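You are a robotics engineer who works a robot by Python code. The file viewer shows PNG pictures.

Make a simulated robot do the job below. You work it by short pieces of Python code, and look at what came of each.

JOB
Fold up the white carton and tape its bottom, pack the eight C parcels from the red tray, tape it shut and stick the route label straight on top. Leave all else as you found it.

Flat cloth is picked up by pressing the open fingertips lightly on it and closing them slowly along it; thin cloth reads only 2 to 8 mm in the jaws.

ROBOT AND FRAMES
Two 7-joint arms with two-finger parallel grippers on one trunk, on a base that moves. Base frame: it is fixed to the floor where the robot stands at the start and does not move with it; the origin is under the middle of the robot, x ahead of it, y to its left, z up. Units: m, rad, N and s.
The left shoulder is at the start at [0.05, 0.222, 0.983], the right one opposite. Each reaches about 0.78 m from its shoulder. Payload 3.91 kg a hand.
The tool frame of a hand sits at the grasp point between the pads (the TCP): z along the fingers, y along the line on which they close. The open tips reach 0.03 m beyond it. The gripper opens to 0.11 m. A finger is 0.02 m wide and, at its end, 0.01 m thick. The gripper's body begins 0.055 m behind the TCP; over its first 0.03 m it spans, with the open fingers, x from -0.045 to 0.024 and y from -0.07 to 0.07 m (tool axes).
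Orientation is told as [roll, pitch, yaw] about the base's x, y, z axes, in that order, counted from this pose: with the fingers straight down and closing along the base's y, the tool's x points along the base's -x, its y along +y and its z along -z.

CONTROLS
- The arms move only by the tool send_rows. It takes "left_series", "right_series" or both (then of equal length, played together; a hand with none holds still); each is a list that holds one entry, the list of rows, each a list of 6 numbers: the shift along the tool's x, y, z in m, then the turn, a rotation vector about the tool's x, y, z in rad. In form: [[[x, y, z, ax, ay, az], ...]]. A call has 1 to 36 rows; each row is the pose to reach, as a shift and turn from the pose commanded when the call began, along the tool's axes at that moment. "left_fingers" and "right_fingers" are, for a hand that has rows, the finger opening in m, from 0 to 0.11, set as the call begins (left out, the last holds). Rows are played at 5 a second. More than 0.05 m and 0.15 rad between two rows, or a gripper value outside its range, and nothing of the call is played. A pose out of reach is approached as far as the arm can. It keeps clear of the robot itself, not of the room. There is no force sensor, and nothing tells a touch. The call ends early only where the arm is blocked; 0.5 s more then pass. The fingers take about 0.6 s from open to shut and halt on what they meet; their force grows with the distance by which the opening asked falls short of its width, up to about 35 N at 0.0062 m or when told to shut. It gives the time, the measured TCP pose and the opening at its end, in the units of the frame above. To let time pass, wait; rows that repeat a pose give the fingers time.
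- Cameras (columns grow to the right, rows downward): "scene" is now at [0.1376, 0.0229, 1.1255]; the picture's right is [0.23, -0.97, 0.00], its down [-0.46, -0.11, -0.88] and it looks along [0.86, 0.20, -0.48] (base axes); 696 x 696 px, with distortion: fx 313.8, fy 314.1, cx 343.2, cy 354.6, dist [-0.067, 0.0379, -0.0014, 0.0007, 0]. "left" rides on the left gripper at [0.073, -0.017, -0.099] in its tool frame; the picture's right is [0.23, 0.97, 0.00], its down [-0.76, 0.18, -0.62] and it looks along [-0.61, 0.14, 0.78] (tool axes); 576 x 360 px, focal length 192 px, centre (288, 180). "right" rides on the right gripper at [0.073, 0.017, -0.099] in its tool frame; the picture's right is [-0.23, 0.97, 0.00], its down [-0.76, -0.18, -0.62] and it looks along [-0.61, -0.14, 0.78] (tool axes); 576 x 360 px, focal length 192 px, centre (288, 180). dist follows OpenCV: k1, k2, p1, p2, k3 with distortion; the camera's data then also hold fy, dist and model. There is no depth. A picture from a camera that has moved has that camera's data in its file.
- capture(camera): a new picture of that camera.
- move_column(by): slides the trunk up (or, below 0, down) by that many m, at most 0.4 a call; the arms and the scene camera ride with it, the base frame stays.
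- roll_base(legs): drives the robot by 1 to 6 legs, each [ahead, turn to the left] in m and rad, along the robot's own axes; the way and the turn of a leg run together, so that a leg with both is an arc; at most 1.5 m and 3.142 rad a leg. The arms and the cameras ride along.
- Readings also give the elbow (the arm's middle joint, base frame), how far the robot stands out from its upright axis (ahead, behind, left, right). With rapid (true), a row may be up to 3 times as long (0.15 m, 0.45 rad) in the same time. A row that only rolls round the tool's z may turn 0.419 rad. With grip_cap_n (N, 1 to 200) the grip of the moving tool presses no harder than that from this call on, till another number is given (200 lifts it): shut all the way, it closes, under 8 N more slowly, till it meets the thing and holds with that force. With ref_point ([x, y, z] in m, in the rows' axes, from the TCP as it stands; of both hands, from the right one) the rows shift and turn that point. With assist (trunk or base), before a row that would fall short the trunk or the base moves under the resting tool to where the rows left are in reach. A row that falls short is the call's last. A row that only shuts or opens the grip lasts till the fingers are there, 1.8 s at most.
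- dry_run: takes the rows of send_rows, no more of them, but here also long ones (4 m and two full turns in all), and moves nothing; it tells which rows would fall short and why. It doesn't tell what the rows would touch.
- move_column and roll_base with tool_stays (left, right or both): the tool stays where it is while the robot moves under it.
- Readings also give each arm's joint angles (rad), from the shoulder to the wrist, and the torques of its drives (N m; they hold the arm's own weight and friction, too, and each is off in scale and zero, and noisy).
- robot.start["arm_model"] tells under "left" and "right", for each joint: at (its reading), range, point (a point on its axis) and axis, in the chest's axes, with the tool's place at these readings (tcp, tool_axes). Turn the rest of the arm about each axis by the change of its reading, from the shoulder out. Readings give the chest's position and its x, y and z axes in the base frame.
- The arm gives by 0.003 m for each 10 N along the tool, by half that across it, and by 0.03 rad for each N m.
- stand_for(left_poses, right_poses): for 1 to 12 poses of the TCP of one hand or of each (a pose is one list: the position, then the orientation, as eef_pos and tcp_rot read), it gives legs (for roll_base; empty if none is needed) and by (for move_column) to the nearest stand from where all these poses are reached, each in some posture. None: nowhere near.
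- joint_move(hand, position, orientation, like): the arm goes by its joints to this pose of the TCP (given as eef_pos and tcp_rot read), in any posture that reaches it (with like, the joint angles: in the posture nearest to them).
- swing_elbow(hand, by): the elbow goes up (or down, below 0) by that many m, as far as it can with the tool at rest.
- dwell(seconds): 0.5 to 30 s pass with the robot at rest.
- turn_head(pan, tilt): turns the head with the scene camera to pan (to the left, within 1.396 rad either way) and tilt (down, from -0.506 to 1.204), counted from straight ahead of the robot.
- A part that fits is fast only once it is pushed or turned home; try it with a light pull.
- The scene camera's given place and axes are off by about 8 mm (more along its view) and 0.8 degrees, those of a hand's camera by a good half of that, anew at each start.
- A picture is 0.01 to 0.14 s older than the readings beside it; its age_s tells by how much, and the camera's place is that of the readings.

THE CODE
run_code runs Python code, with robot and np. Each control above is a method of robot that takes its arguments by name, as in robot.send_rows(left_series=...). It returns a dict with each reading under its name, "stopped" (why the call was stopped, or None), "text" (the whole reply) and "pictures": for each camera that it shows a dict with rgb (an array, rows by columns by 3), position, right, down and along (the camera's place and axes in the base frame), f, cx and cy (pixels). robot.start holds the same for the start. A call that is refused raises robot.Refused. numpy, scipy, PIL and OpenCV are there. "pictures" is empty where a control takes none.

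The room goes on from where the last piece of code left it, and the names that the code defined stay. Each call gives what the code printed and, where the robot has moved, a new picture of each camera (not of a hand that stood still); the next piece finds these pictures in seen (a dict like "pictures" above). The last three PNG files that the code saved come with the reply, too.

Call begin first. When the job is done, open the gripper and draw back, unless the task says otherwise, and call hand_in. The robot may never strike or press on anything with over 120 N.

Request:
begin()

```text
The code runs in /workdir/runs/start0.
time_s: 0.0
left_eef_pos: [0.4024, 0.3074, 0.964]
left_tcp_rot: [-0.001, 0.0, 0.0]
left_width: 0.11
left_joint angles: [1.82, 1.07, -1.311, 1.773, 1.803, -2.011, 0.771]
left_joint torques: [9.79, -2.17, 5.93, -0.73, 0.14, 0.0, 0.08]
left_elbow: [0.2038, 0.4734, 1.0251]
right_eef_pos: [0.3987, -0.0572, 1.0376]
right_tcp_rot: [0.002, 0.001, -0.001]
right_width: 0.11
right_joint angles: [1.962, 0.333, -1.264, 1.494, -1.199, 2.011, -1.838]
right_joint torques: [16.33, 0.66, 3.38, -1.27, -0.03, 0.1, 0.05]
right_elbow: [0.3099, -0.301, 1.0981]
trunk travel left (down, up): [-0.225, 0.257]
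robot x, y, heading: [0.0, 0.0011, 0.0]
stands out: [0.451, 0.293, 0.541, 0.369]
chest position: [-0.0001, -0.0005, 0.9828]
chest axes: [[1.0, 0.0, 0.0], [0.0, 1.0, 0.0], [0.0, 0.0, 1.0]]
head pan, tilt: [0.23, 0.497]
at 0 s; pictures: scene, right, left
```

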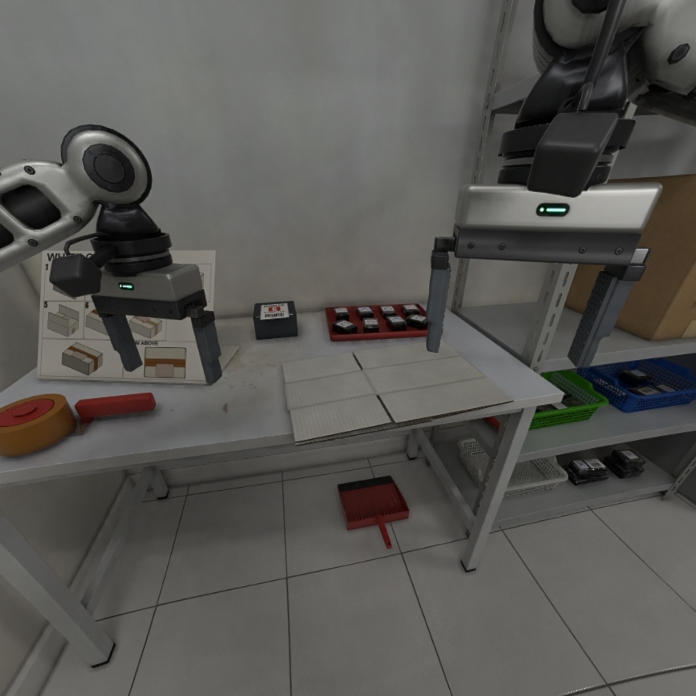

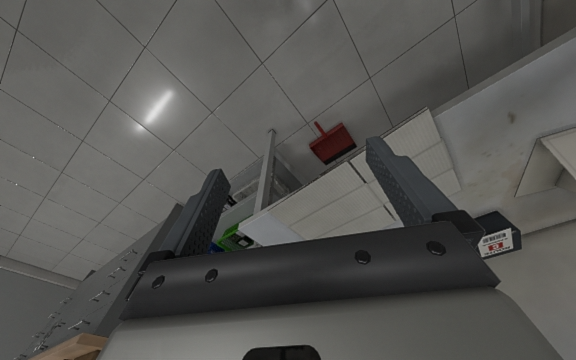

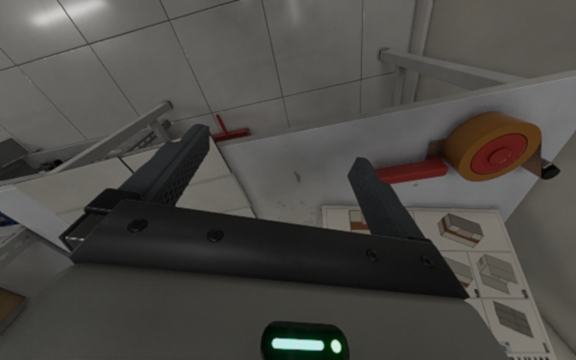

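```python
import json, os
from PIL import Image
s=robot.start
for k,v in s.items():
    if k=='pictures':
        for c,p in v.items():
            print(c,{a:(b.shape if a=='rgb' else b) for a,b in p.items()})
    else: print(k,':',v)
print(dir(robot))
im=Image.fromarray(s['pictures']['scene']['rgb'])
im.crop((0,230,348,480)).resize((1392,1000),Image.LANCZOS).save('a.png')
im.crop((240,270,588,470)).resize((1392,800),Image.LANCZOS).save('b.png')
print(os.listdir('.'))
```

```text
stopped : None
text : time_s: 0.0
left_eef_pos: [0.4024, 0.3074, 0.964]
left_tcp_rot: [-0.001, 0.0, 0.0]
left_width: 0.11
left_joint angles: [1.82, 1.07, -1.311, 1.773, 1.803, -2.011, 0.771]
left_joint torques: [9.79, -2.17, 5.93, -0.73, 0.14, 0.0, 0.08]
left_elbow: [0.2038, 0.4734, 1.0251]
right_eef_pos: [0.3987, -0.0572, 1.0376]
right_tcp_rot: [0.002, 0.001, -0.001]
right_width: 0.11
right_joint angles: [1.962, 0.333, -1.264, 1.494, -1.199, 2.011, -1.838]
right_joint torques: [16.33, 0.66, 3.38, -1.27, -0.03, 0.1, 0.05]
right_elbow: [0.3099, -0.301, 1.0981]
trunk travel left (down, up): [-0.225, 0.257]
robot x, y, heading: [0.0, 0.0011, 0.0]
stands out: [0.451, 0.293, 0.541, 0.369]
chest position: [-0.0001, -0.0005, 0.9828]
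chest axes: [[1.0, 0.0, 0.0], [0.0, 1.0, 0.0], [0.0, 0.0, 1.0]]
head pan, tilt: [0.23, 0.497]
time_s : 0.0
left_eef_pos : [0.4024, 0.3074, 0.964]
left_tcp_rot : [-0.001, 0.0, 0.0]
left_width : 0.11
left_joint angles : [1.82, 1.07, -1.311, 1.773, 1.803, -2.011, 0.771]
left_joint torques : [9.79, -2.17, 5.93, -0.73, 0.14, 0.0, 0.08]
left_elbow : [0.2038, 0.4734, 1.0251]
right_eef_pos : [0.3987, -0.0572, 1.0376]
right_tcp_rot : [0.002, 0.001, -0.001]
right_width : 0.11
right_joint angles : [1.962, 0.333, -1.264, 1.494, -1.199, 2.011, -1.838]
right_joint torques : [16.33, 0.66, 3.38, -1.27, -0.03, 0.1, 0.05]
right_elbow : [0.3099, -0.301, 1.0981]
trunk travel left (down, up) : [-0.225, 0.257]
robot x, y, heading : [0.0, 0.0011, 0.0]
stands out : [0.451, 0.293, 0.541, 0.369]
chest position : [-0.0001, -0.0005, 0.9828]
chest axes : [[1.0, 0.0, 0.0], [0.0, 1.0, 0.0], [0.0, 0.0, 1.0]]
head pan, tilt : [0.23, 0.497]
scene {'position': array([0.1376, 0.0229, 1.1255]), 'right': array([ 0.2279, -0.9737,  0.    ]), 'down': array([-0.4647, -0.1088, -0.8788]), 'along': array([ 0.8556,  0.2003, -0.4772]), 'f': 313.8, 'cx': 343.2, 'cy': 354.6, 'fy': 314.1, 'dist': array([-0.067 ,  0.0379, -0.0014,  0.0007,  0.    ]), 'model': 'radial', 'age_s': 0.036, 'rgb': (696, 696, 3)}
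right {'position': array([ 0.3265, -0.0414,  1.1363]), 'right': array([ 0.2273,  0.9739, -0.    ]), 'down': array([ 0.7611, -0.1775,  0.6239]), 'along': array([ 0.6075, -0.1418, -0.7816]), 'f': 191.5, 'cx': 288.0, 'cy': 180.0, 'age_s': 0.028, 'rgb': (360, 576, 3)}
left {'position': array([0.3305, 0.2895, 1.0636]), 'right': array([-0.2262,  0.9741,  0.    ]), 'down': array([0.7613, 0.1769, 0.6239]), 'along': array([ 0.6076,  0.1411, -0.7816]), 'f': 191.5, 'cx': 288.0, 'cy': 180.0, 'age_s': 0.035, 'rgb': (360, 576, 3)}
arm_model : {'left': {'at': [1.82038, 1.07006, -1.31092, 1.77273, 1.8031, -2.0101, 0.77109], 'range': [[-1.15192, 2.96706], [-0.40143, 2.56563], [-2.56563, 2.56563], [0.03491, 2.51327], [-2.86234, 2.86234], [-2.00713, 2.00713], [-3.00197, 3.00197]], 'point': [[0.05, 0.1578, 0.0], [0.05, 0.2222, 0.0], [0.0915, 0.3006, 0.0106], [0.2036, 0.474, 0.0445], [0.2756, 0.4312, 0.0878], [0.4028, 0.3078, 0.1711], [0.4028, 0.3078, 0.1161]], 'axis': [[0.0, -1.0, 0.0], [-0.2469, 0.0, 0.969], [-0.4653, -0.8772, -0.1186], [0.4571, -0.1234, -0.8808], [-0.6493, 0.6305, -0.4253], [-0.6967, -0.7174, 0.0002], [0.0002, 0.0002, 1.0]], 'slides': [False, False, False, False, False, False, False], 'tcp': [0.4028, 0.3077, -0.0189], 'tool_axes': [[-1.0, -0.0003, 0.0002], [-0.0003, 1.0, -0.0002], [-0.0002, -0.0002, -1.0]]}, 'right': {'at': [1.96175, 0.33249, -1.26275, 1.49435, -1.19922, 2.00992, -1.83748], 'range': [[-1.15192, 2.96706], [-0.40143, 2.56563], [-2.56563, 2.56563], [0.03491, 2.51327], [-2.86234, 2.86234], [-2.00713, 2.00713], [-3.00197, 3.00197]], 'point': [[0.05, -0.1578, 0.0], [0.05, -0.2222, 0.0], [0.128, -0.2514, 0.0322], [0.3135, -0.3014, 0.1152], [0.3526, -0.2288, 0.1609], [0.3993, -0.0578, 0.2442], [0.3993, -0.0578, 0.1892]], 'axis': [[0.0, -1.0, 0.0], [0.381, 0.0, -0.9246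], [0.8739, -0.3265, 0.3602], [-0.4546, -0.2866, 0.8433], [0.2384, 0.8731, 0.4252], [-0.9647, 0.2634, 0.0], [0.0, 0.0001, -1.0]], 'slides': [False, False, False, False, False, False, False], 'tcp': [0.3993, -0.0578, 0.0542], 'tool_axes': [[-1.0, -0.0001, 0.0], [-0.0001, 1.0, 0.0001], [0.0, 0.0001, -1.0]]}}
['Refused', '__class__', '__delattr__', '__dict__', '__dir__', '__doc__', '__eq__', '__firstlineno__', '__format__', '__ge__', '__getattr__', '__getattribute__', '__getstate__', '__gt__', '__hash__', '__init__', '__init_subclass__', '__le__', '__lt__', '__module__', '__ne__', '__new__', '__reduce__', '__reduce_ex__', '__repr__', '__setattr__', '__sizeof__', '__static_attributes__', '__str__', '__subclasshook__', '__weakref__', '_answer', '_n', 'start']
['now.json', '.link', '.new', 'a.png', '.mark', '.shown', 'printed.txt', 'pics', 'b.png']
at 0 s; pictures: a.png, b.png
```

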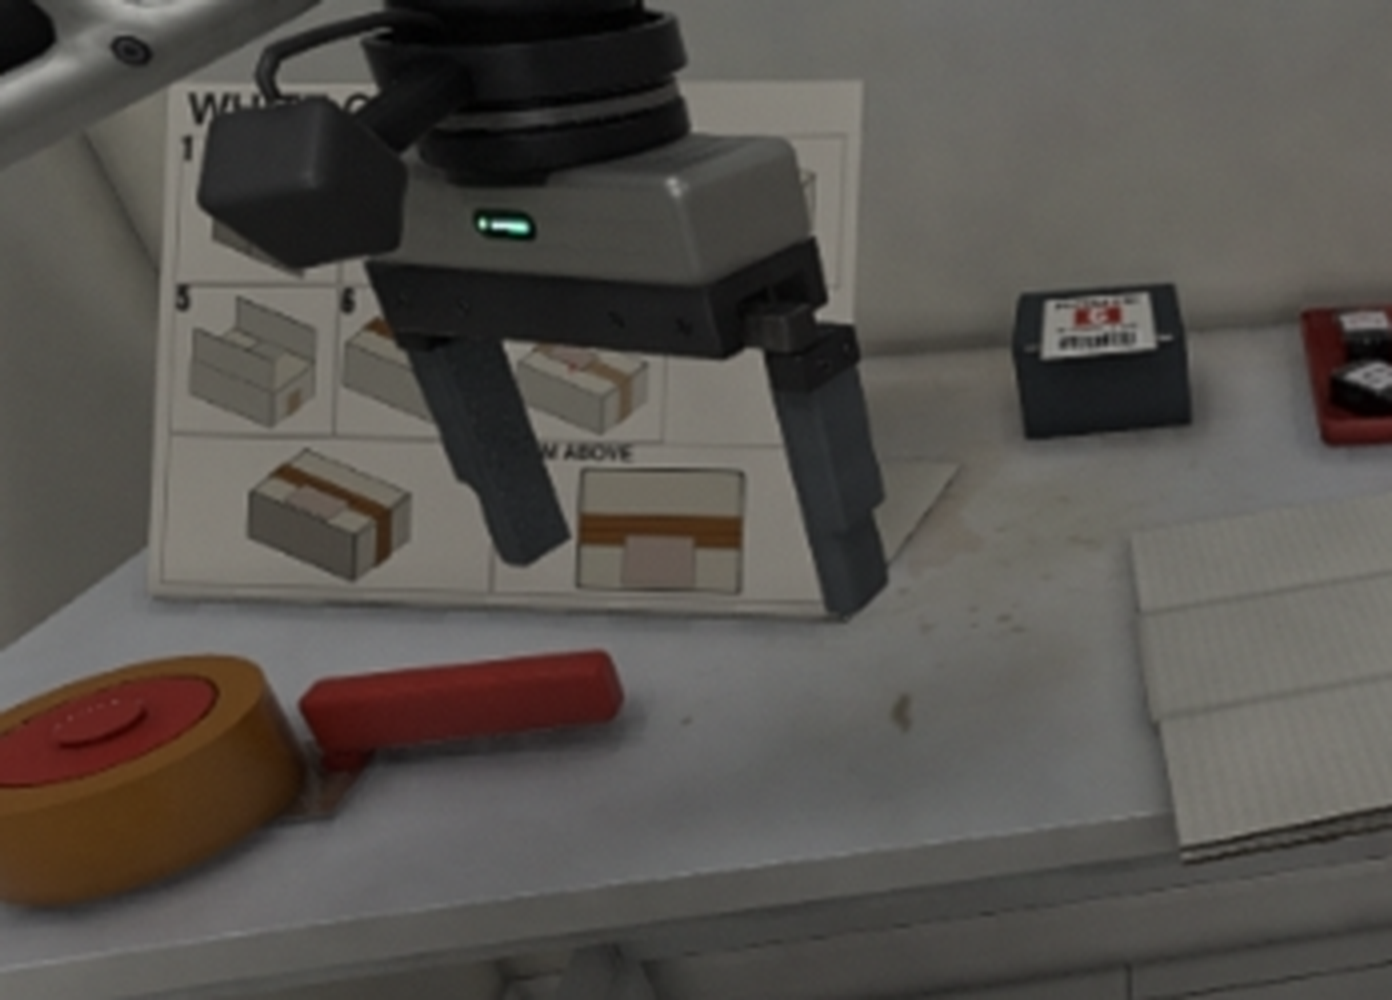

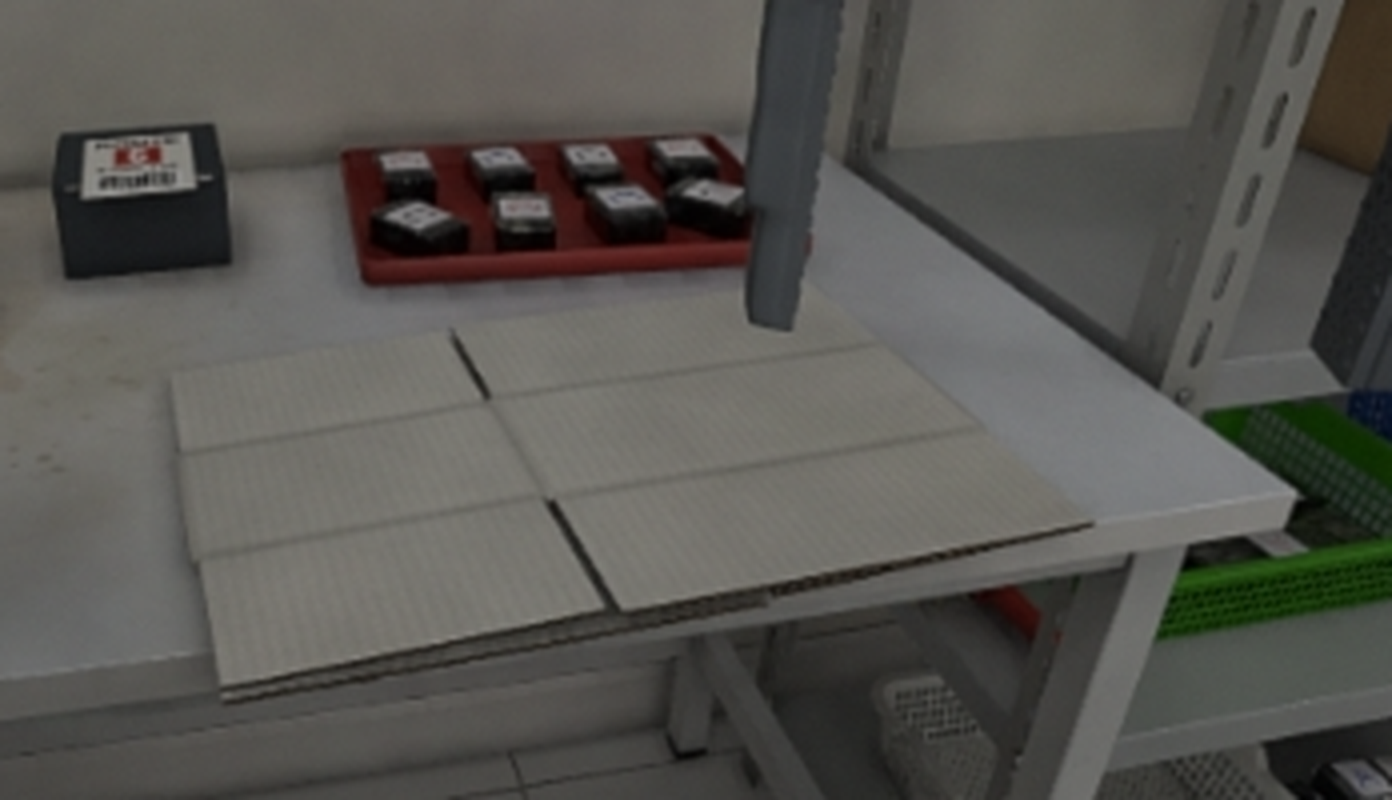

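```python
lib = r'''
import numpy as np, cv2, time
from PIL import Image, ImageDraw
from scipy.spatial.transform import Rotation as Rot, Slerp
R0=np.diag([-1.,1,-1])
A=lambda *a: np.array(a,float)
def rpy2R(r): return Rot.from_euler('xyz',r).as_matrix()@R0
def R2rpy(R): return Rot.from_matrix(R@R0).as_euler('xyz')
def Rx(a): return Rot.from_rotvec([a,0,0]).as_matrix()
def Ry(a): return Rot.from_rotvec([0,a,0]).as_matrix()
def Rz(a): return Rot.from_rotvec([0,0,a]).as_matrix()
def Rv(v): return Rot.from_rotvec(v).as_matrix()
def unit(v): v=np.array(v,float); return v/np.linalg.norm(v)
def Rzy(z,y):
    z=unit(z); y=np.array(y,float); y=unit(y-z*(y@z)); return np.column_stack([np.cross(y,z),y,z])
def Rzx(z,x):
    z=unit(z); x=np.array(x,float); x=unit(x-z*(x@z)); return np.column_stack([x,np.cross(z,x),z])
D=np.pi/180
class St: pass
if 'S' not in globals():
    S=St(); S.last=robot.start; S.cmd={}; S.pics=dict(robot.start['pictures'])
def upd(r):
    if 'left_eef_pos' in r: S.last=r
    for c,p in r.get('pictures',{}).items(): S.pics[c]=p
    if r.get('stopped'): print('STOPPED:',r['stopped'])
    return r
def meas(h):
    return np.array(S.last[h+'_eef_pos'],float), rpy2R(S.last[h+'_tcp_rot'])
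def sync(h=None):
    for k in ([h] if h else ['left','right']): S.cmd[k]=meas(k)
if not S.cmd: sync()
def cmd(h): return S.cmd[h][0].copy(),S.cmd[h][1].copy()
def status(h=None):
    r=S.last
    for k in ([h] if h else ['left','right']):
        p,R=meas(k); pc,Rc=S.cmd[k]
        print(k,'p',np.round(p,4),'rpy',np.round(R2rpy(R)/D,1),'w',r[k+'_width'],'err mm',np.round((p-pc)*1000,1),'deg',np.round(Rot.from_matrix(R@Rc.T).as_rotvec()/D,1),'\n   q',r[k+'_joint angles'],'elb',r[k+'_elbow'],'tq',r[k+'_joint torques'])
    print('t',r['time_s'],'base',r['robot x, y, heading'],'chest',r['chest position'])
def interp(p0,Ra,p1,Rb,n):
    w=Rot.from_matrix(Rb@Ra.T).as_rotvec()
    return [(p0+(p1-p0)*k/n, Rv(w*k/n)@Ra) for k in range(1,n+1)]
def nsteps(p0,Ra,p1,Rb,v,w):
    return max(1,int(np.ceil(max(np.linalg.norm(p1-p0)/v, Rot.from_matrix(Rb@Ra.T).magnitude()/w)-1e-6)))
def dens(h,wps,v=0.03,w=0.12):
    p,R=cmd(h); out=[]
    for p1,R1 in wps:
        p1=p if p1 is None else np.array(p1,float); R1=R if R1 is None else R1
        out+=interp(p,R,p1,R1,nsteps(p,R,p1,R1,v,w)); p,R=p1,R1
    return out
def torows(base,poses):
    p0,Ra=base
    return [[float(x) for x in np.r_[Ra.T@(p-p0),Rot.from_matrix(Ra.T@R).as_rotvec()]] for p,R in poses]
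def play(left=None,right=None,lf=None,rf=None,**kw):
    tr={}
    if left is not None: tr['left']=list(left)
    if right is not None: tr['right']=list(right)
    n=max(len(t) for t in tr.values())
    for t in tr.values(): t+=[t[-1]]*(n-len(t))
    i=0
    while i<n:
        m=min(36,n-i)
        # keep rotation from call start under pi
        for h,t in tr.items():
            for j in range(m):
                if Rot.from_matrix(S.cmd[h][1].T@t[i+j][1]).magnitude()>2.9: m=j; break
        a=dict(kw)
        for h,t in tr.items():
            a[h+'_series']=[torows(S.cmd[h],t[i:i+m])]
            f=lf if h=='left' else rf
            if f is not None: a[h+'_fingers']=float(f)
        r=upd(robot.send_rows(**a))
        for h,t in tr.items(): S.cmd[h]=(t[i+m-1][0].copy(),t[i+m-1][1].copy())
        ex=[l for l in r['text'].split('\n') if not l.startswith(('time_s','left_','right_','trunk travel','robot x','stands out','chest ','head pan'))]
        if ex and any(e.strip() for e in ex): print('NOTE:',ex)
        if r.get('stopped'):
            for h in tr: sync(h)
            return r
        i+=m
    return r
def go(h,p=None,R=None,f=None,v=0.03,w=0.12,**kw):
    return path(h,[(p,R)],f=f,v=v,w=w,**kw)
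def path(h,wps,f=None,v=0.03,w=0.12,**kw):
    t=dens(h,wps,v,w)
    return play(**{h:t,h[0]+'f':f},**kw)
def rel(h,d,**kw):
    return go(h,cmd(h)[0]+np.array(d,float),**kw)
def both(lp=None,lR=None,rp=None,rR=None,v=0.03,w=0.12,**kw):
    a=cmd('left');b=cmd('right')
    la=(a[0] if lp is None else np.array(lp,float),a[1] if lR is None else lR)
    rb=(b[0] if rp is None else np.array(rp,float),b[1] if rR is None else rR)
    n=max(nsteps(*a,*la,v,w),nsteps(*b,*rb,v,w))
    return play(left=interp(*a,*la,n),right=interp(*b,*rb,n),**kw)
def grip(h,f,n=3,**kw):
    return play(**{h:[cmd(h)]*n,h[0]+'f':f},**kw)
def dry(h,wps):
    p,R=cmd(h); t=[]
    for p1,R1 in wps:
        p=p if p1 is None else np.array(p1,float); R=R if R1 is None else R1; t.append((p,R))
    r=robot.dry_run(**{h+'_series':[torows(S.cmd[h],t)]}); print(r['text']); return r
def jm(h,p,R,like=None):
    a=dict(hand=h,position=[float(x) for x in p],orientation=[float(x) for x in R2rpy(R)])
    if like is not None: a['like']=[float(x) for x in like]
    r=upd(robot.joint_move(**a)); sync(h); return r
def column(by,**kw):
    r=upd(robot.move_column(by=by,**kw)); sync(); return r
def roll(legs,**kw):
    r=upd(robot.roll_base(legs=legs,**kw)); sync(); return r
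def head(pan,tilt): return upd(robot.turn_head(pan=pan,tilt=tilt))
def cap(c='scene'):
    r=upd(robot.capture(camera=c)); return r['pictures'][c]
def Kd(P):
    K=np.array([[P['f'],0,P['cx']],[0,P.get('fy',P['f']),P['cy']],[0,0,1.]])
    return K,np.array(P.get('dist',np.zeros(5)),float)
def camR(P): return np.column_stack([P['right'],P['down'],P['along']])
def ray(P,u,v):
    K,d=Kd(P); x=cv2.undistortPoints(np.array([[[u,v]]],float),K,d)[0,0]
    return np.array(P['position'],float),unit(camR(P)@np.r_[x,1])
def onz(P,u,v,z):
    o,d=ray(P,u,v); return o+d*(z-o[2])/d[2]
def onplane(P,u,v,p,n):
    o,d=ray(P,u,v); n=np.array(n,float); return o+d*((np.array(p)-o)@n)/(d@n)
def proj(P,X):
    K,d=Kd(P); X=np.atleast_2d(np.array(X,float)); c=(X-P['position'])@camR(P)
    return cv2.projectPoints(c,np.zeros(3),np.zeros(3),K,d)[0][:,0]
def tri(*obs):
    M=np.zeros((3,3));b=np.zeros(3);L=[ray(*o) for o in obs]
    for o,d in L: Q=np.eye(3)-np.outer(d,d); M+=Q; b+=Q@o
    X=np.linalg.solve(M,b)
    return X,[round(float(np.linalg.norm(np.cross(X-o,d)))*1000,1) for o,d in L]
def zoom(P,box=None,k=4,name='z.png',pts=None,gain=1.0,grid=True,lines=None):
    a=P['rgb']; H,W=a.shape[:2]
    box=box or (0,0,W,H); x0,y0,x1,y1=[int(v) for v in box]
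    im=Image.fromarray(np.clip(a*gain,0,255).astype('uint8')).crop((x0,y0,x1,y1)).resize((int((x1-x0)*k),int((y1-y0)*k)),Image.BICUBIC)
    d=ImageDraw.Draw(im); T=lambda u,v:((u-x0+.5)*k,(v-y0+.5)*k)
    if grid:
        st=10 if k>=6 else 20 if k>=3 else 50
        for u in range((x0//st+1)*st,x1,st): x,_=T(u,0); d.line([x,0,x,8],fill='yellow'); d.text((x+2,8),str(u),fill='yellow')
        for v in range((y0//st+1)*st,y1,st): _,y=T(0,v); d.line([0,y,8,y],fill='yellow'); d.text((10,y-5),str(v),fill='yellow')
    if pts is not None:
        for u,v in proj(P,pts): x,y=T(u,v); d.ellipse([x-3,y-3,x+3,y+3],outline='lime')
    for ln in (lines or []):
        ln=np.array(ln,float); pp=np.vstack([np.linspace(ln[i],ln[i+1],8) for i in range(len(ln)-1)])
        d.line([T(u,v) for u,v in proj(P,pp)],fill='cyan')
    im.save(name); return im
def ortho(P,z,xr,yr,res=0.0005,name='o.png',gain=1.0,st=0.02):
    # top view: up=+x, left=+y
    xs=np.arange(xr[1],xr[0],-res); ys=np.arange(yr[1],yr[0],-res)
    Y,X=np.meshgrid(ys,xs); uv=proj(P,np.c_[X.ravel(),Y.ravel(),np.full(X.size,z)]).reshape(*X.shape,2).astype('float32')
    im=Image.fromarray(np.clip(cv2.remap(P['rgb'],uv[...,0],uv[...,1],cv2.INTER_CUBIC)*gain,0,255).astype('uint8')); d=ImageDraw.Draw(im)
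    for x in np.arange(np.ceil(xr[0]/st)*st,xr[1],st):
        v=(xr[1]-x)/res; d.line([0,v,8,v],fill='yellow'); d.text((10,v-5),'%.2f'%x,fill='yellow')
        for y in np.arange(np.ceil(yr[0]/st)*st,yr[1],st):
            u=(yr[1]-y)/res; d.rectangle([u-1,v-1,u,v],fill='cyan')
    for y in np.arange(np.ceil(yr[0]/st)*st,yr[1],st):
        u=(yr[1]-y)/res; d.line([u,0,u,8],fill='yellow'); d.text((u-10,10),'%.2f'%y,fill='yellow')
    im.save(name); return im
'''
open('lib.py','w').write(lib); exec(lib)
np.set_printoptions(suppress=True,precision=4,linewidth=160)
P0=robot.start['pictures']
# table height by triangulation: stain on table
print(tri((P0['scene'],226,408),(P0['left'],298,177),(P0['right'],512,118)))
print(tri((P0['scene'],295.5,444),(P0['right'],428,108)))
dry('left',[((0.30,0.45,1.15),None)])
dry('right',[((0.30,-0.35,1.1),None)])
```

```text
(array([0.5683, 0.3674, 0.7429]), [8.7, 1.4, 10.0])
(array([0.5156, 0.2028, 0.732 ]), [8.2, 8.2])
left hand would fall short: row 1 (row 1: joint 1, 6 at its end (1 is at the shoulder); short by 0.096 m and 0.0 rad; another posture of the arm reaches the last pose; with assist the robot looks for a place from which the rows are in reach)
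right hand would fall short: row 1 (row 1: joint 1, 6 at its end (1 is at the shoulder); short by 0.024 m and 0.0 rad; another posture of the arm reaches the last pose; with assist the robot looks for a place from which the rows are in reach)
at 0 s; pictures: scene
```

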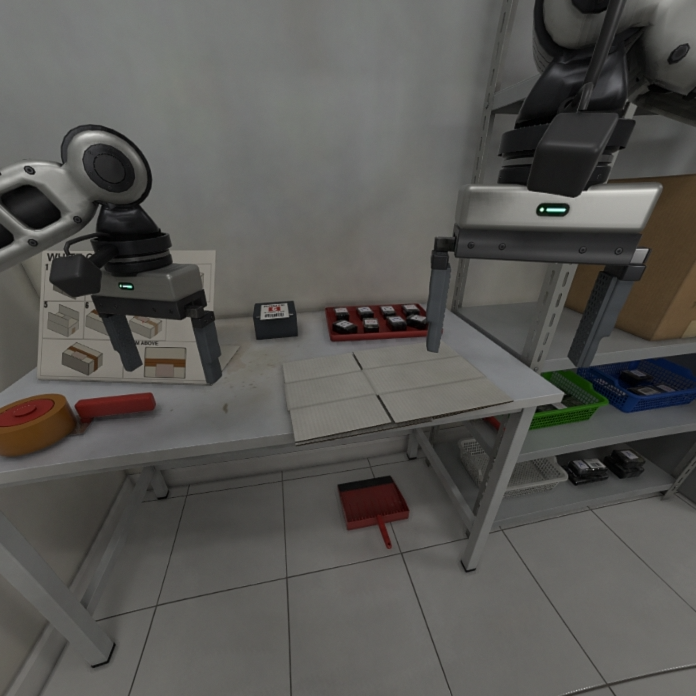

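```python
Ps=P0['scene']
for n,(u,v) in dict(tblFR=(564,393),tblBR=(445,304),tblF=(0,473),cartFL=(295.5,443),cartFR=(513,401),cartBL=(282.5,364),cartBR=(441,341),card1=(37,379),card2=(210,385)).items(): print(n,onz(Ps,u,v,0.74))
dry('left',[((0.30,0.52,0.96),None)])
dry('right',[((0.33,-0.30,1.0),None)])
```

```text
tblFR [ 0.7678 -0.3149  0.74  ]
tblBR [ 1.2954 -0.0925  0.74  ]
tblF [0.3358 0.6113 0.74  ]
cartFL [0.5031 0.192  0.74  ]
cartFR [ 0.7136 -0.1997  0.74  ]
cartBL [0.748  0.3183 0.74  ]
cartBR [ 0.9693 -0.065   0.74  ]
card1 [0.5506 0.8461 0.74  ]
card2 [0.6246 0.439  0.74  ]
left hand would fall short: row 1 (row 1: joint 1, 6 at its end (1 is at the shoulder); short by 0.063 m and 0.0 rad; another posture of the arm reaches the last pose; with assist the robot looks for a place from which the rows are in reach)
every row is in reach
at 0 s; pictures: scene
```

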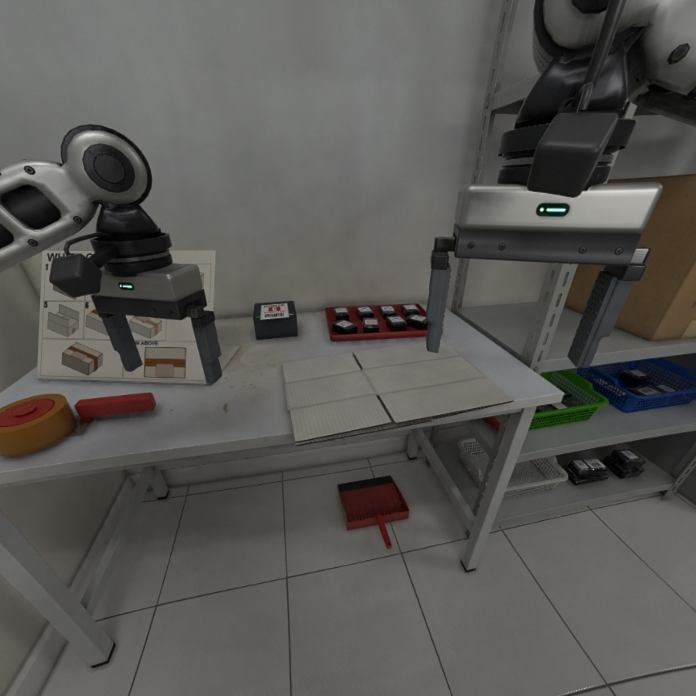

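```python
r=column(0.2); status()
dry('left',[((0.25,0.45,0.95),None)])
dry('right',[((0.28,-0.30,0.95),None)])
```

```text
left p [0.4023 0.3072 1.1633] rpy [-0.1  0.   0. ] w 0.11 err mm [0. 0. 0.] deg [0. 0. 0.] 
   q [1.826, 1.07, -1.318, 1.772, 1.805, -2.009, 0.771] elb [0.2034, 0.473, 1.2261] tq [9.83, -2.52, 6.25, -1.2, 0.19, -0.05, 0.07]
right p [ 0.3996 -0.0565  1.2365] rpy [ 0.1  0.1 -0.1] w 0.11 err mm [0. 0. 0.] deg [0. 0. 0.] 
   q [1.967, 0.333, -1.267, 1.492, -1.196, 2.009, -1.84] elb [0.3116, -0.3027, 1.2985] tq [16.91, 0.05, 3.54, -1.56, 0.02, 0.2, 0.0]
t 3.0 base [0.0, 0.0011, 0.0] chest [0.0015, 0.0005, 1.1816]
every row is in reach
every row is in reach
at 3 s; pictures: scene, right, left
```

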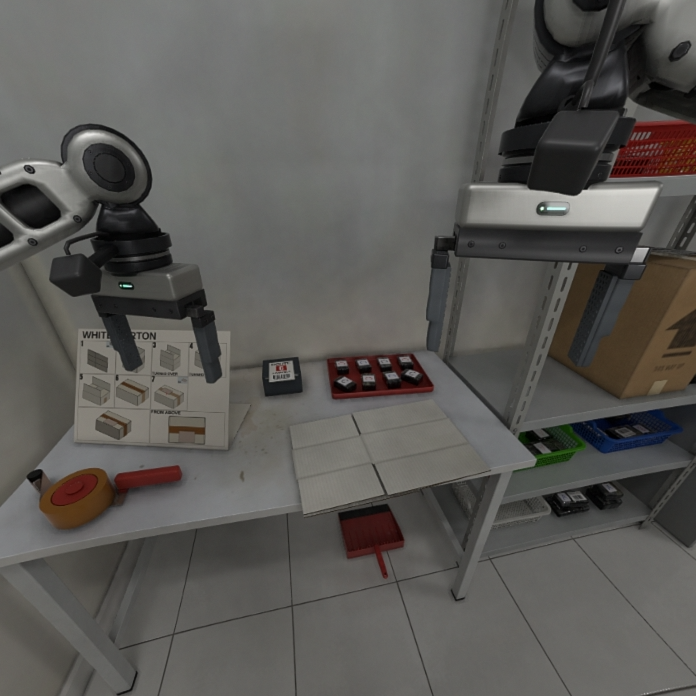

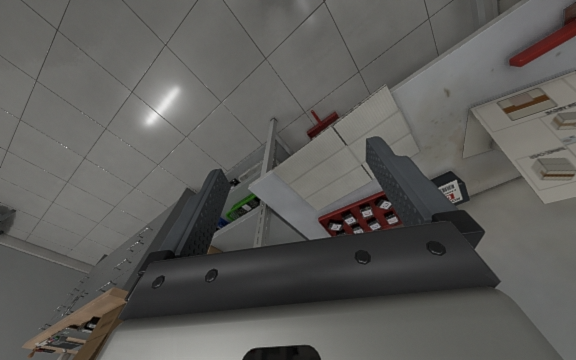

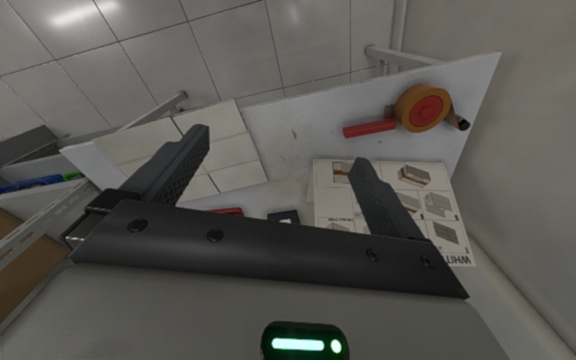

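```python
P1=dict(S.pics)
both(lp=(0.22,0.42,0.95),rp=(0.28,-0.30,0.95),v=0.04); status()
head(0.75,0.6); Pc=cap()
zoom(Pc,(130,240,430,480),5,'a.png',gain=1.4)
head(0.3,0.7); Pd=cap()
```

```text
NOTE: ["left joints allow a turn about the tool's z of: [3.316, -2.618]", "right joints allow a turn about the tool's z of: [5.236, -0.698]"]
left p [0.2199 0.4218 0.9484] rpy [-0.1 -0.1  0. ] w 0.11 err mm [-0.1  1.8 -1.6] deg [-0.  -0.1 -0. ] 
   q [1.489, 1.993, -1.695, 2.34, 1.456, -1.403, 0.356] elb [-0.0531, 0.5002, 1.1888] tq [0.52, 0.16, 5.83, 0.37, 0.25, -0.08, 0.08]
right p [ 0.2802 -0.3025  0.9479] rpy [ 0.1  0.1 -0.1] w 0.11 err mm [ 0.2 -2.5 -2.1] deg [0. 0. 0.] 
   q [1.6, 1.496, -1.792, 2.407, -1.712, 1.44, -2.224] elb [0.0907, -0.52, 1.179] tq [7.61, -0.7, 3.15, 0.58, 0.05, 0.2, 0.1]
t 5.5 base [0.0, 0.0011, 0.0] chest [0.0016, 0.0009, 1.182]
at 8 s; pictures: scene, right, left, a.png
```

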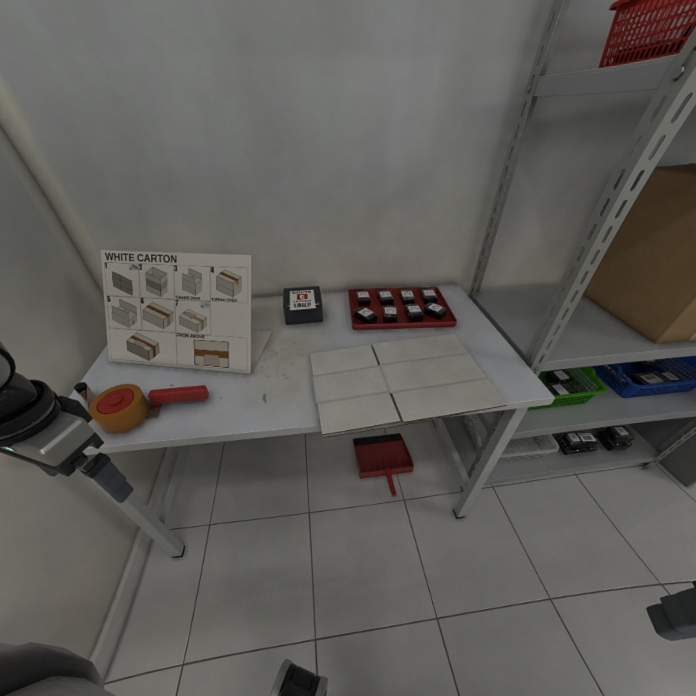

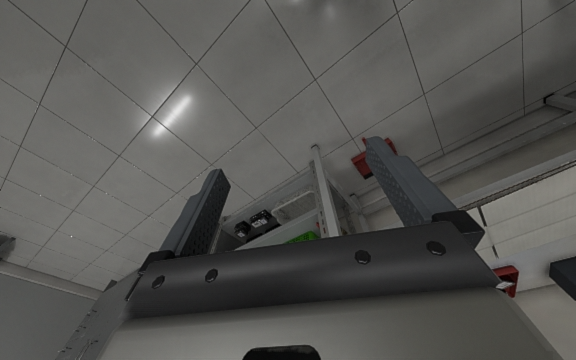

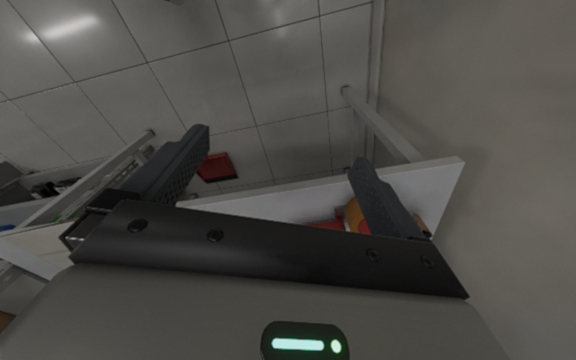

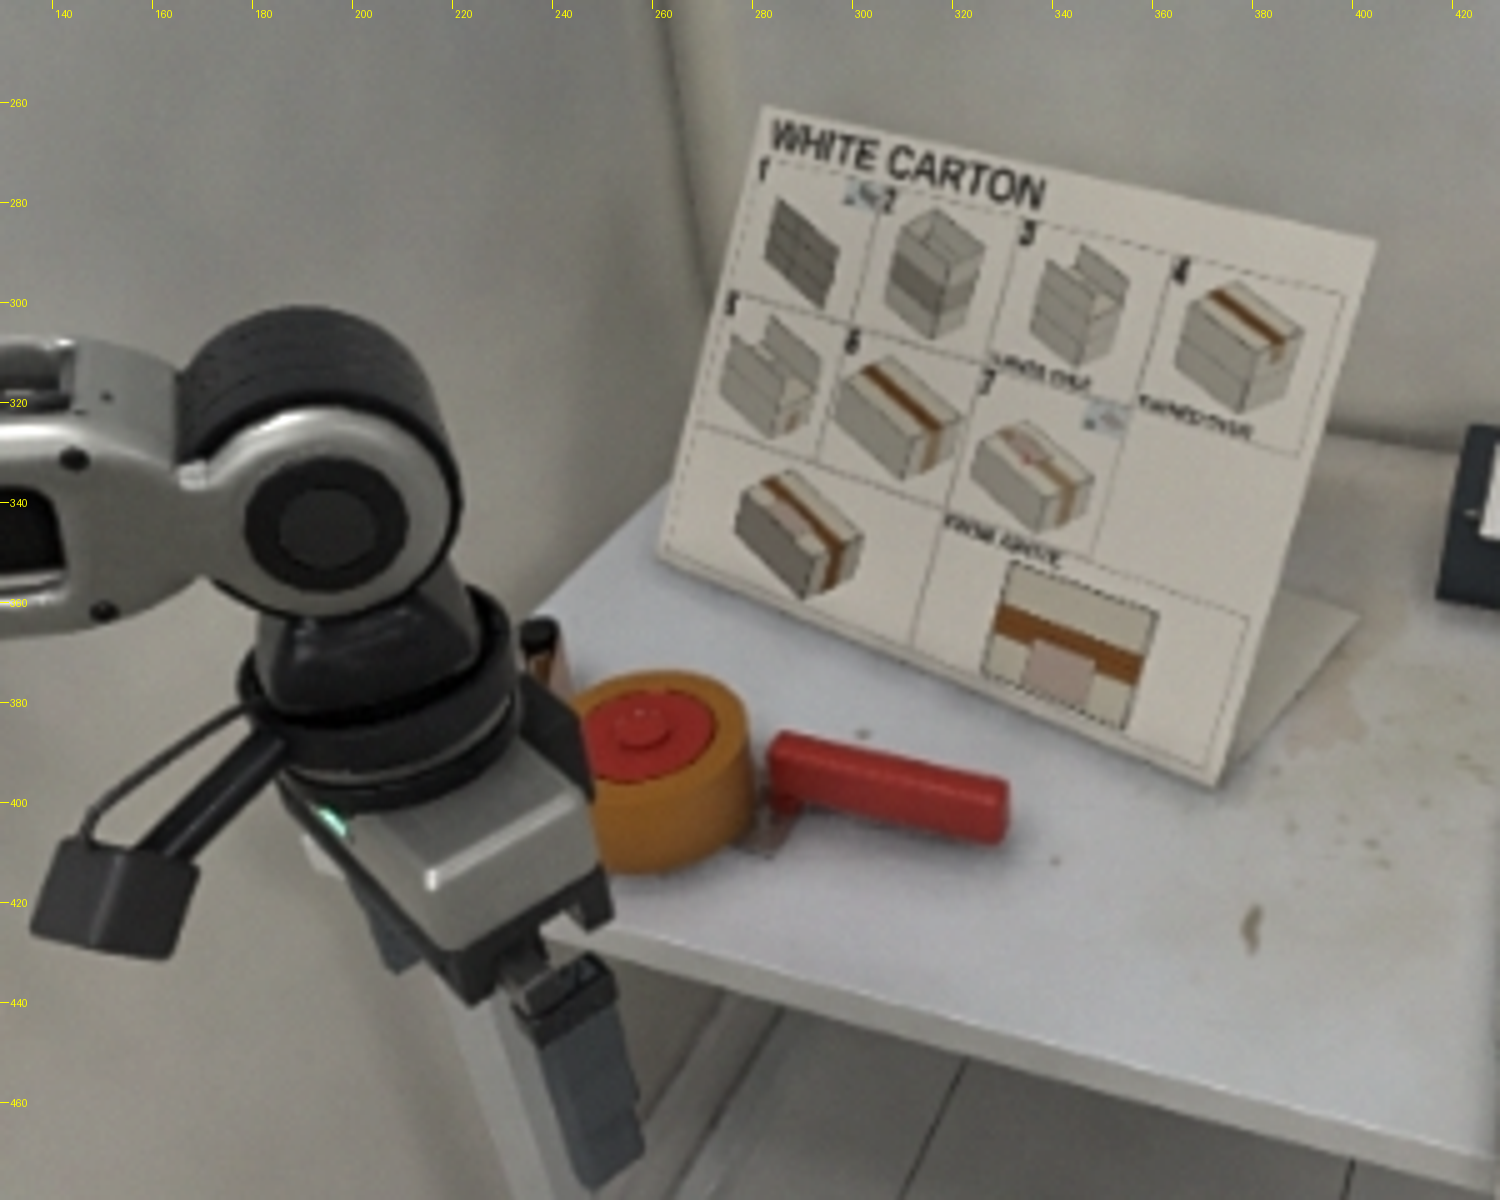

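```python
zoom(Pd,(270,270,570,450),5,'a.png',gain=1.4)
zoom(P0['scene'],(270,290,570,470),5,'b.png',gain=1.4)
ortho(Pd,0.74,(0.1,1.35),(-0.45,1.05),res=0.0011,st=0.1,gain=1.4,name='c.png')
```

```text
at 8 s; pictures: a.png, b.png, c.png
```

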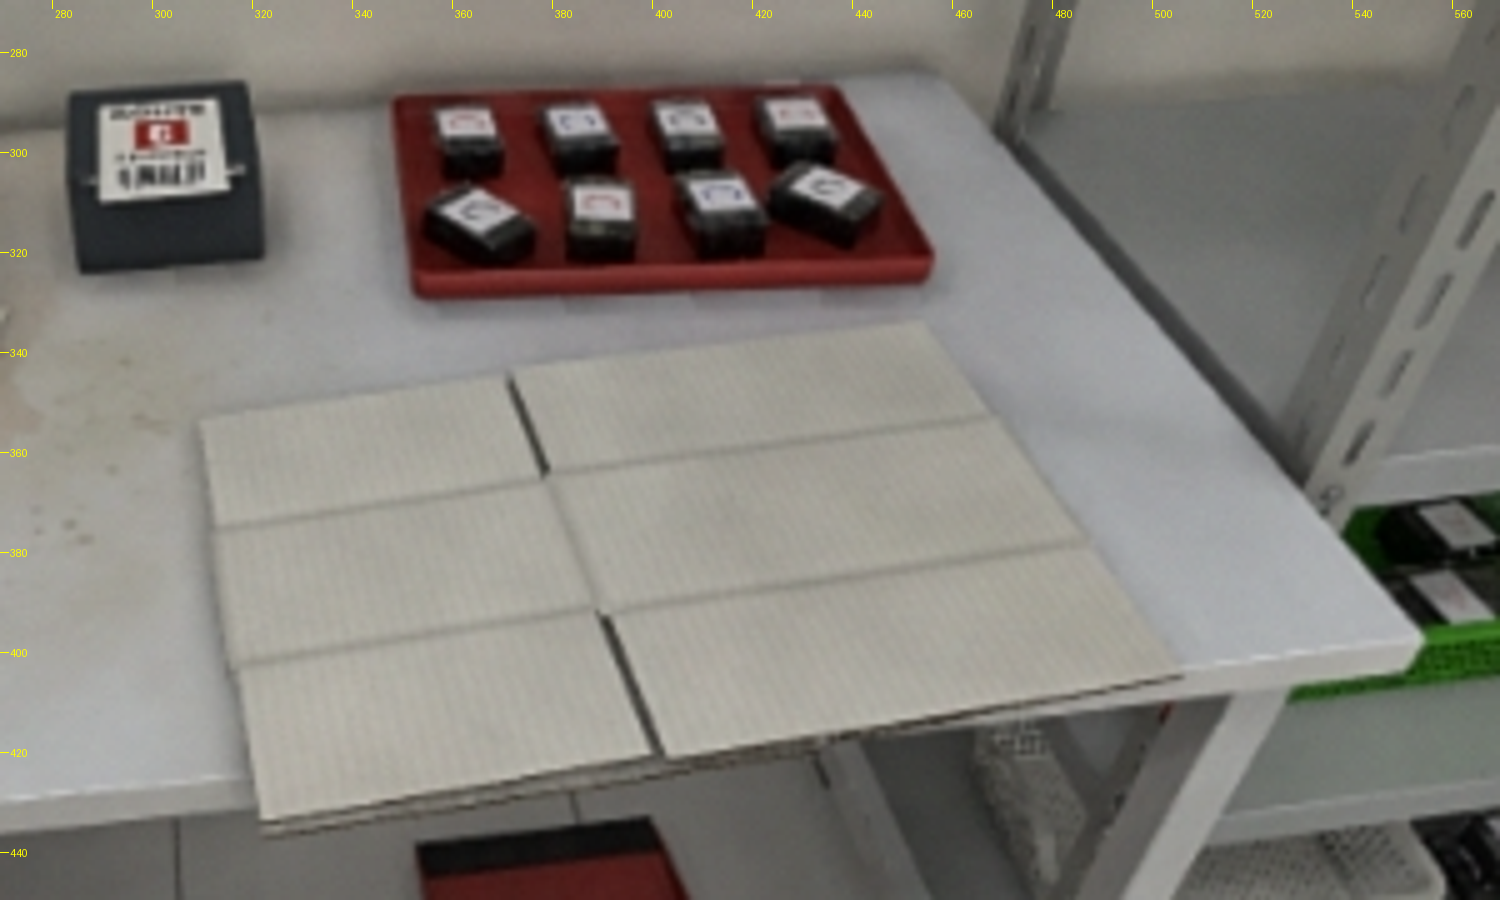

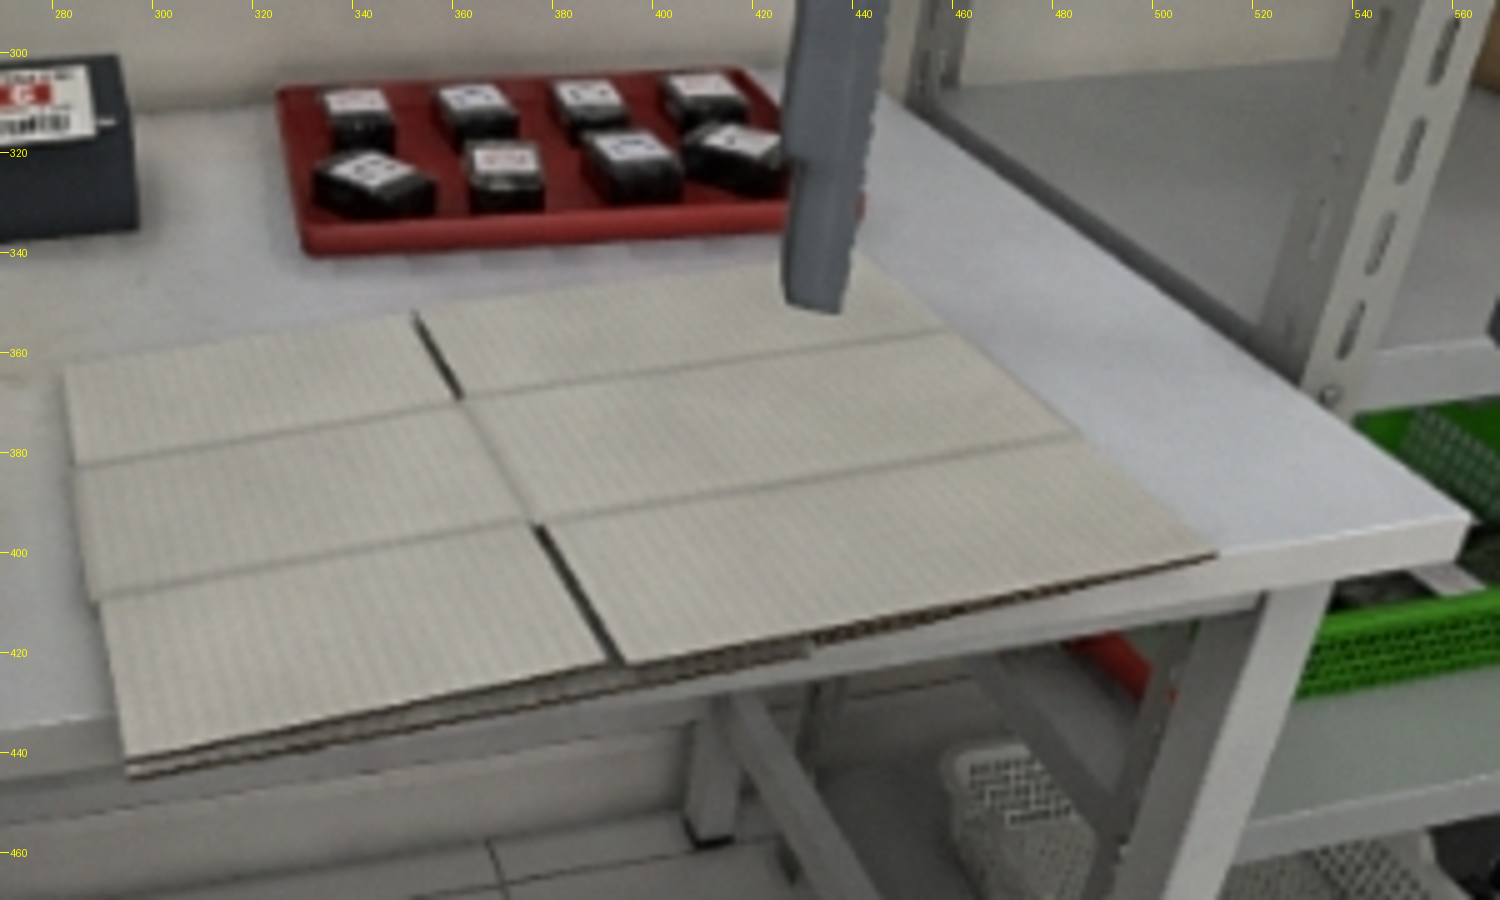

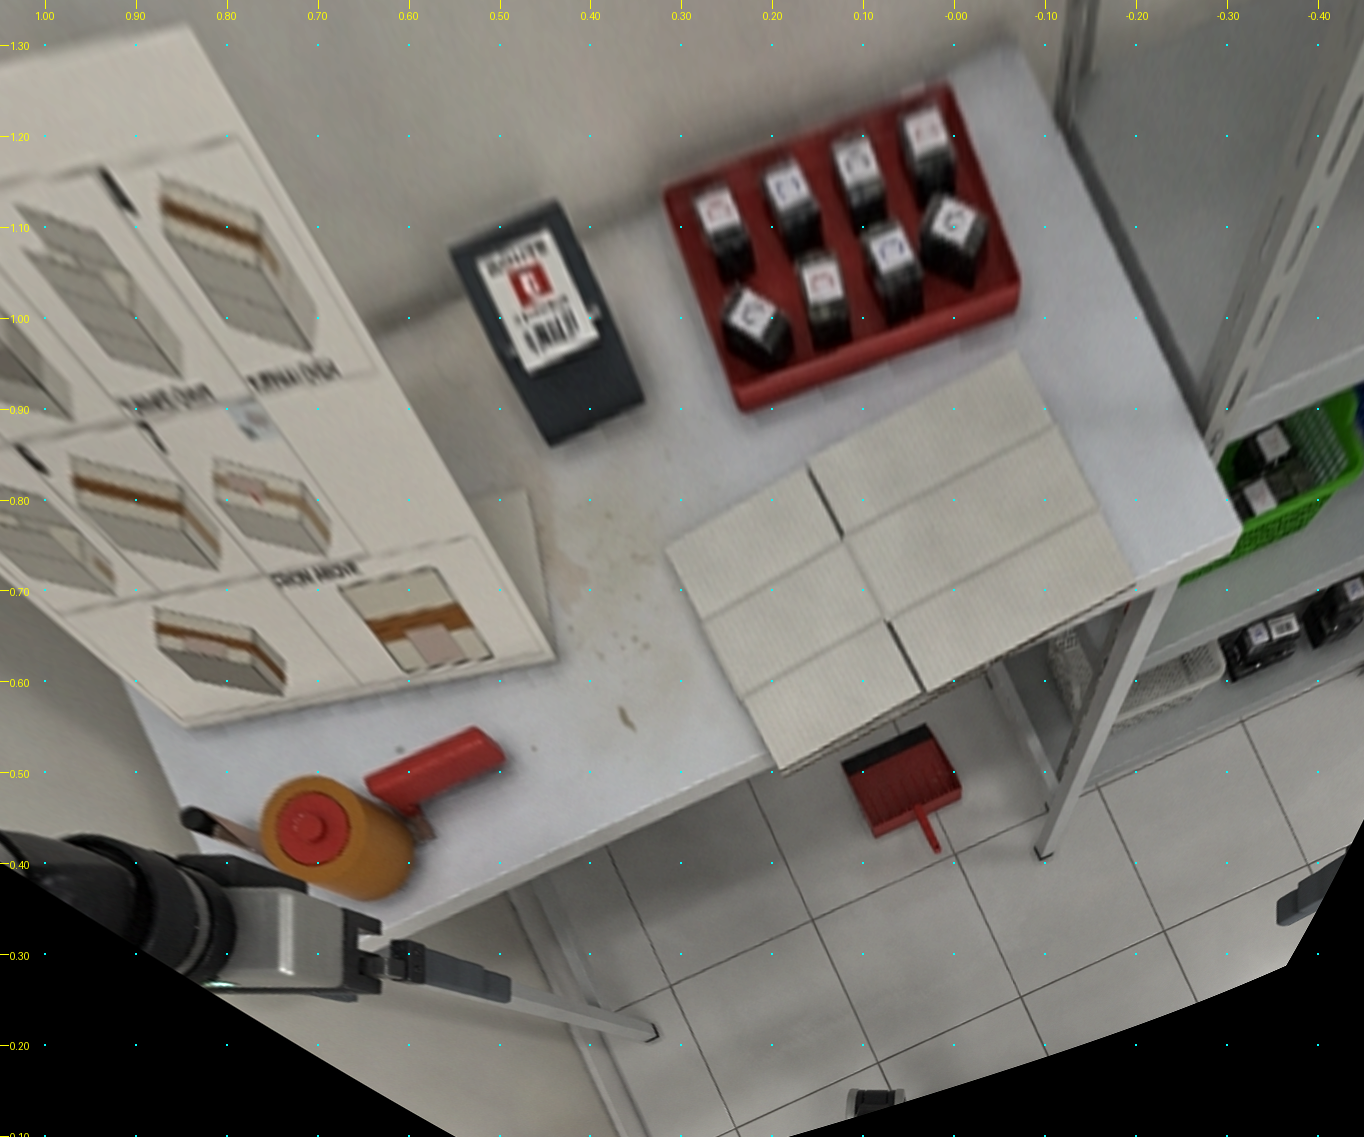

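```python
head(1.3,0.7); a=cap(); head(0.0,1.2); b=cap(); head(-1.1,0.6); c=cap()
Image.fromarray(np.hstack([a['rgb'],b['rgb'],c['rgb']])).save('a.png')
print(S.last['text'])
e1=onz(Pd,554,397,0.74); e2=onz(Pd,270,429.6,0.74); print(e1,e2,np.arctan2(*(e2-e1)[[0,1]]))
for uv in [(352,439),(400,433),(413,469),(395,495),(360,478),(460,518),(180,557)]:
    p=onz(Pd,*uv,0.0); print(uv,p,Rz(-0.436)@p)
head(0.436,0.7)
```

```text
time_s: 13.4
left_eef_pos: [0.2187, 0.4218, 0.9482]
left_tcp_rot: [-0.001, 0.0, 0.0]
left_width: 0.11
left_joint angles: [1.487, 1.991, -1.693, 2.342, 1.457, -1.407, 0.358]
left_joint torques: [0.88, 0.28, 5.38, 0.44, 0.15, -0.01, 0.06]
left_elbow: [-0.0514, 0.5031, 1.1897]
right_eef_pos: [0.2807, -0.302, 0.9494]
right_tcp_rot: [0.002, 0.001, -0.001]
right_width: 0.11
right_joint angles: [1.602, 1.494, -1.791, 2.407, -1.709, 1.443, -2.22]
right_joint torques: [6.97, -0.26, 2.94, 0.37, -0.04, 0.11, 0.05]
right_elbow: [0.0948, -0.5158, 1.1808]
trunk travel left (down, up): [-0.425, 0.057]
robot x, y, heading: [0.0, 0.0011, 0.0]
stands out: [0.328, 0.293, 0.561, 0.58]
chest position: [0.0015, 0.0005, 1.1818]
chest axes: [[1.0, 0.0, 0.0], [0.0, 1.0, 0.0], [0.0, 0.0, 1.0]]
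head pan, tilt: [-1.098, 0.602]
[ 0.769  -0.3158  0.74  ] [0.4789 0.3046 0.74  ] -0.43740647146463224
(352, 439) [1.0084 0.2558 0.    ] [ 1.0221 -0.194   0.    ]
(400, 433) [1.1131 0.0358 0.    ] [ 1.0241 -0.4376  0.    ]
(413, 469) [ 0.9337 -0.0543  0.    ] [ 0.8234 -0.4435  0.    ]
(395, 495) [0.7894 0.0022 0.    ] [ 0.7165 -0.3314  0.    ]
(360, 478) [0.8211 0.1649 0.    ] [ 0.8139 -0.1973  0.    ]
(460, 518) [ 0.7698 -0.2678  0.    ] [ 0.5847 -0.5678  0.    ]
(180, 557) [0.312  0.7213 0.    ] [0.5874 0.5221 0.    ]
at 15 s; pictures: scene
```

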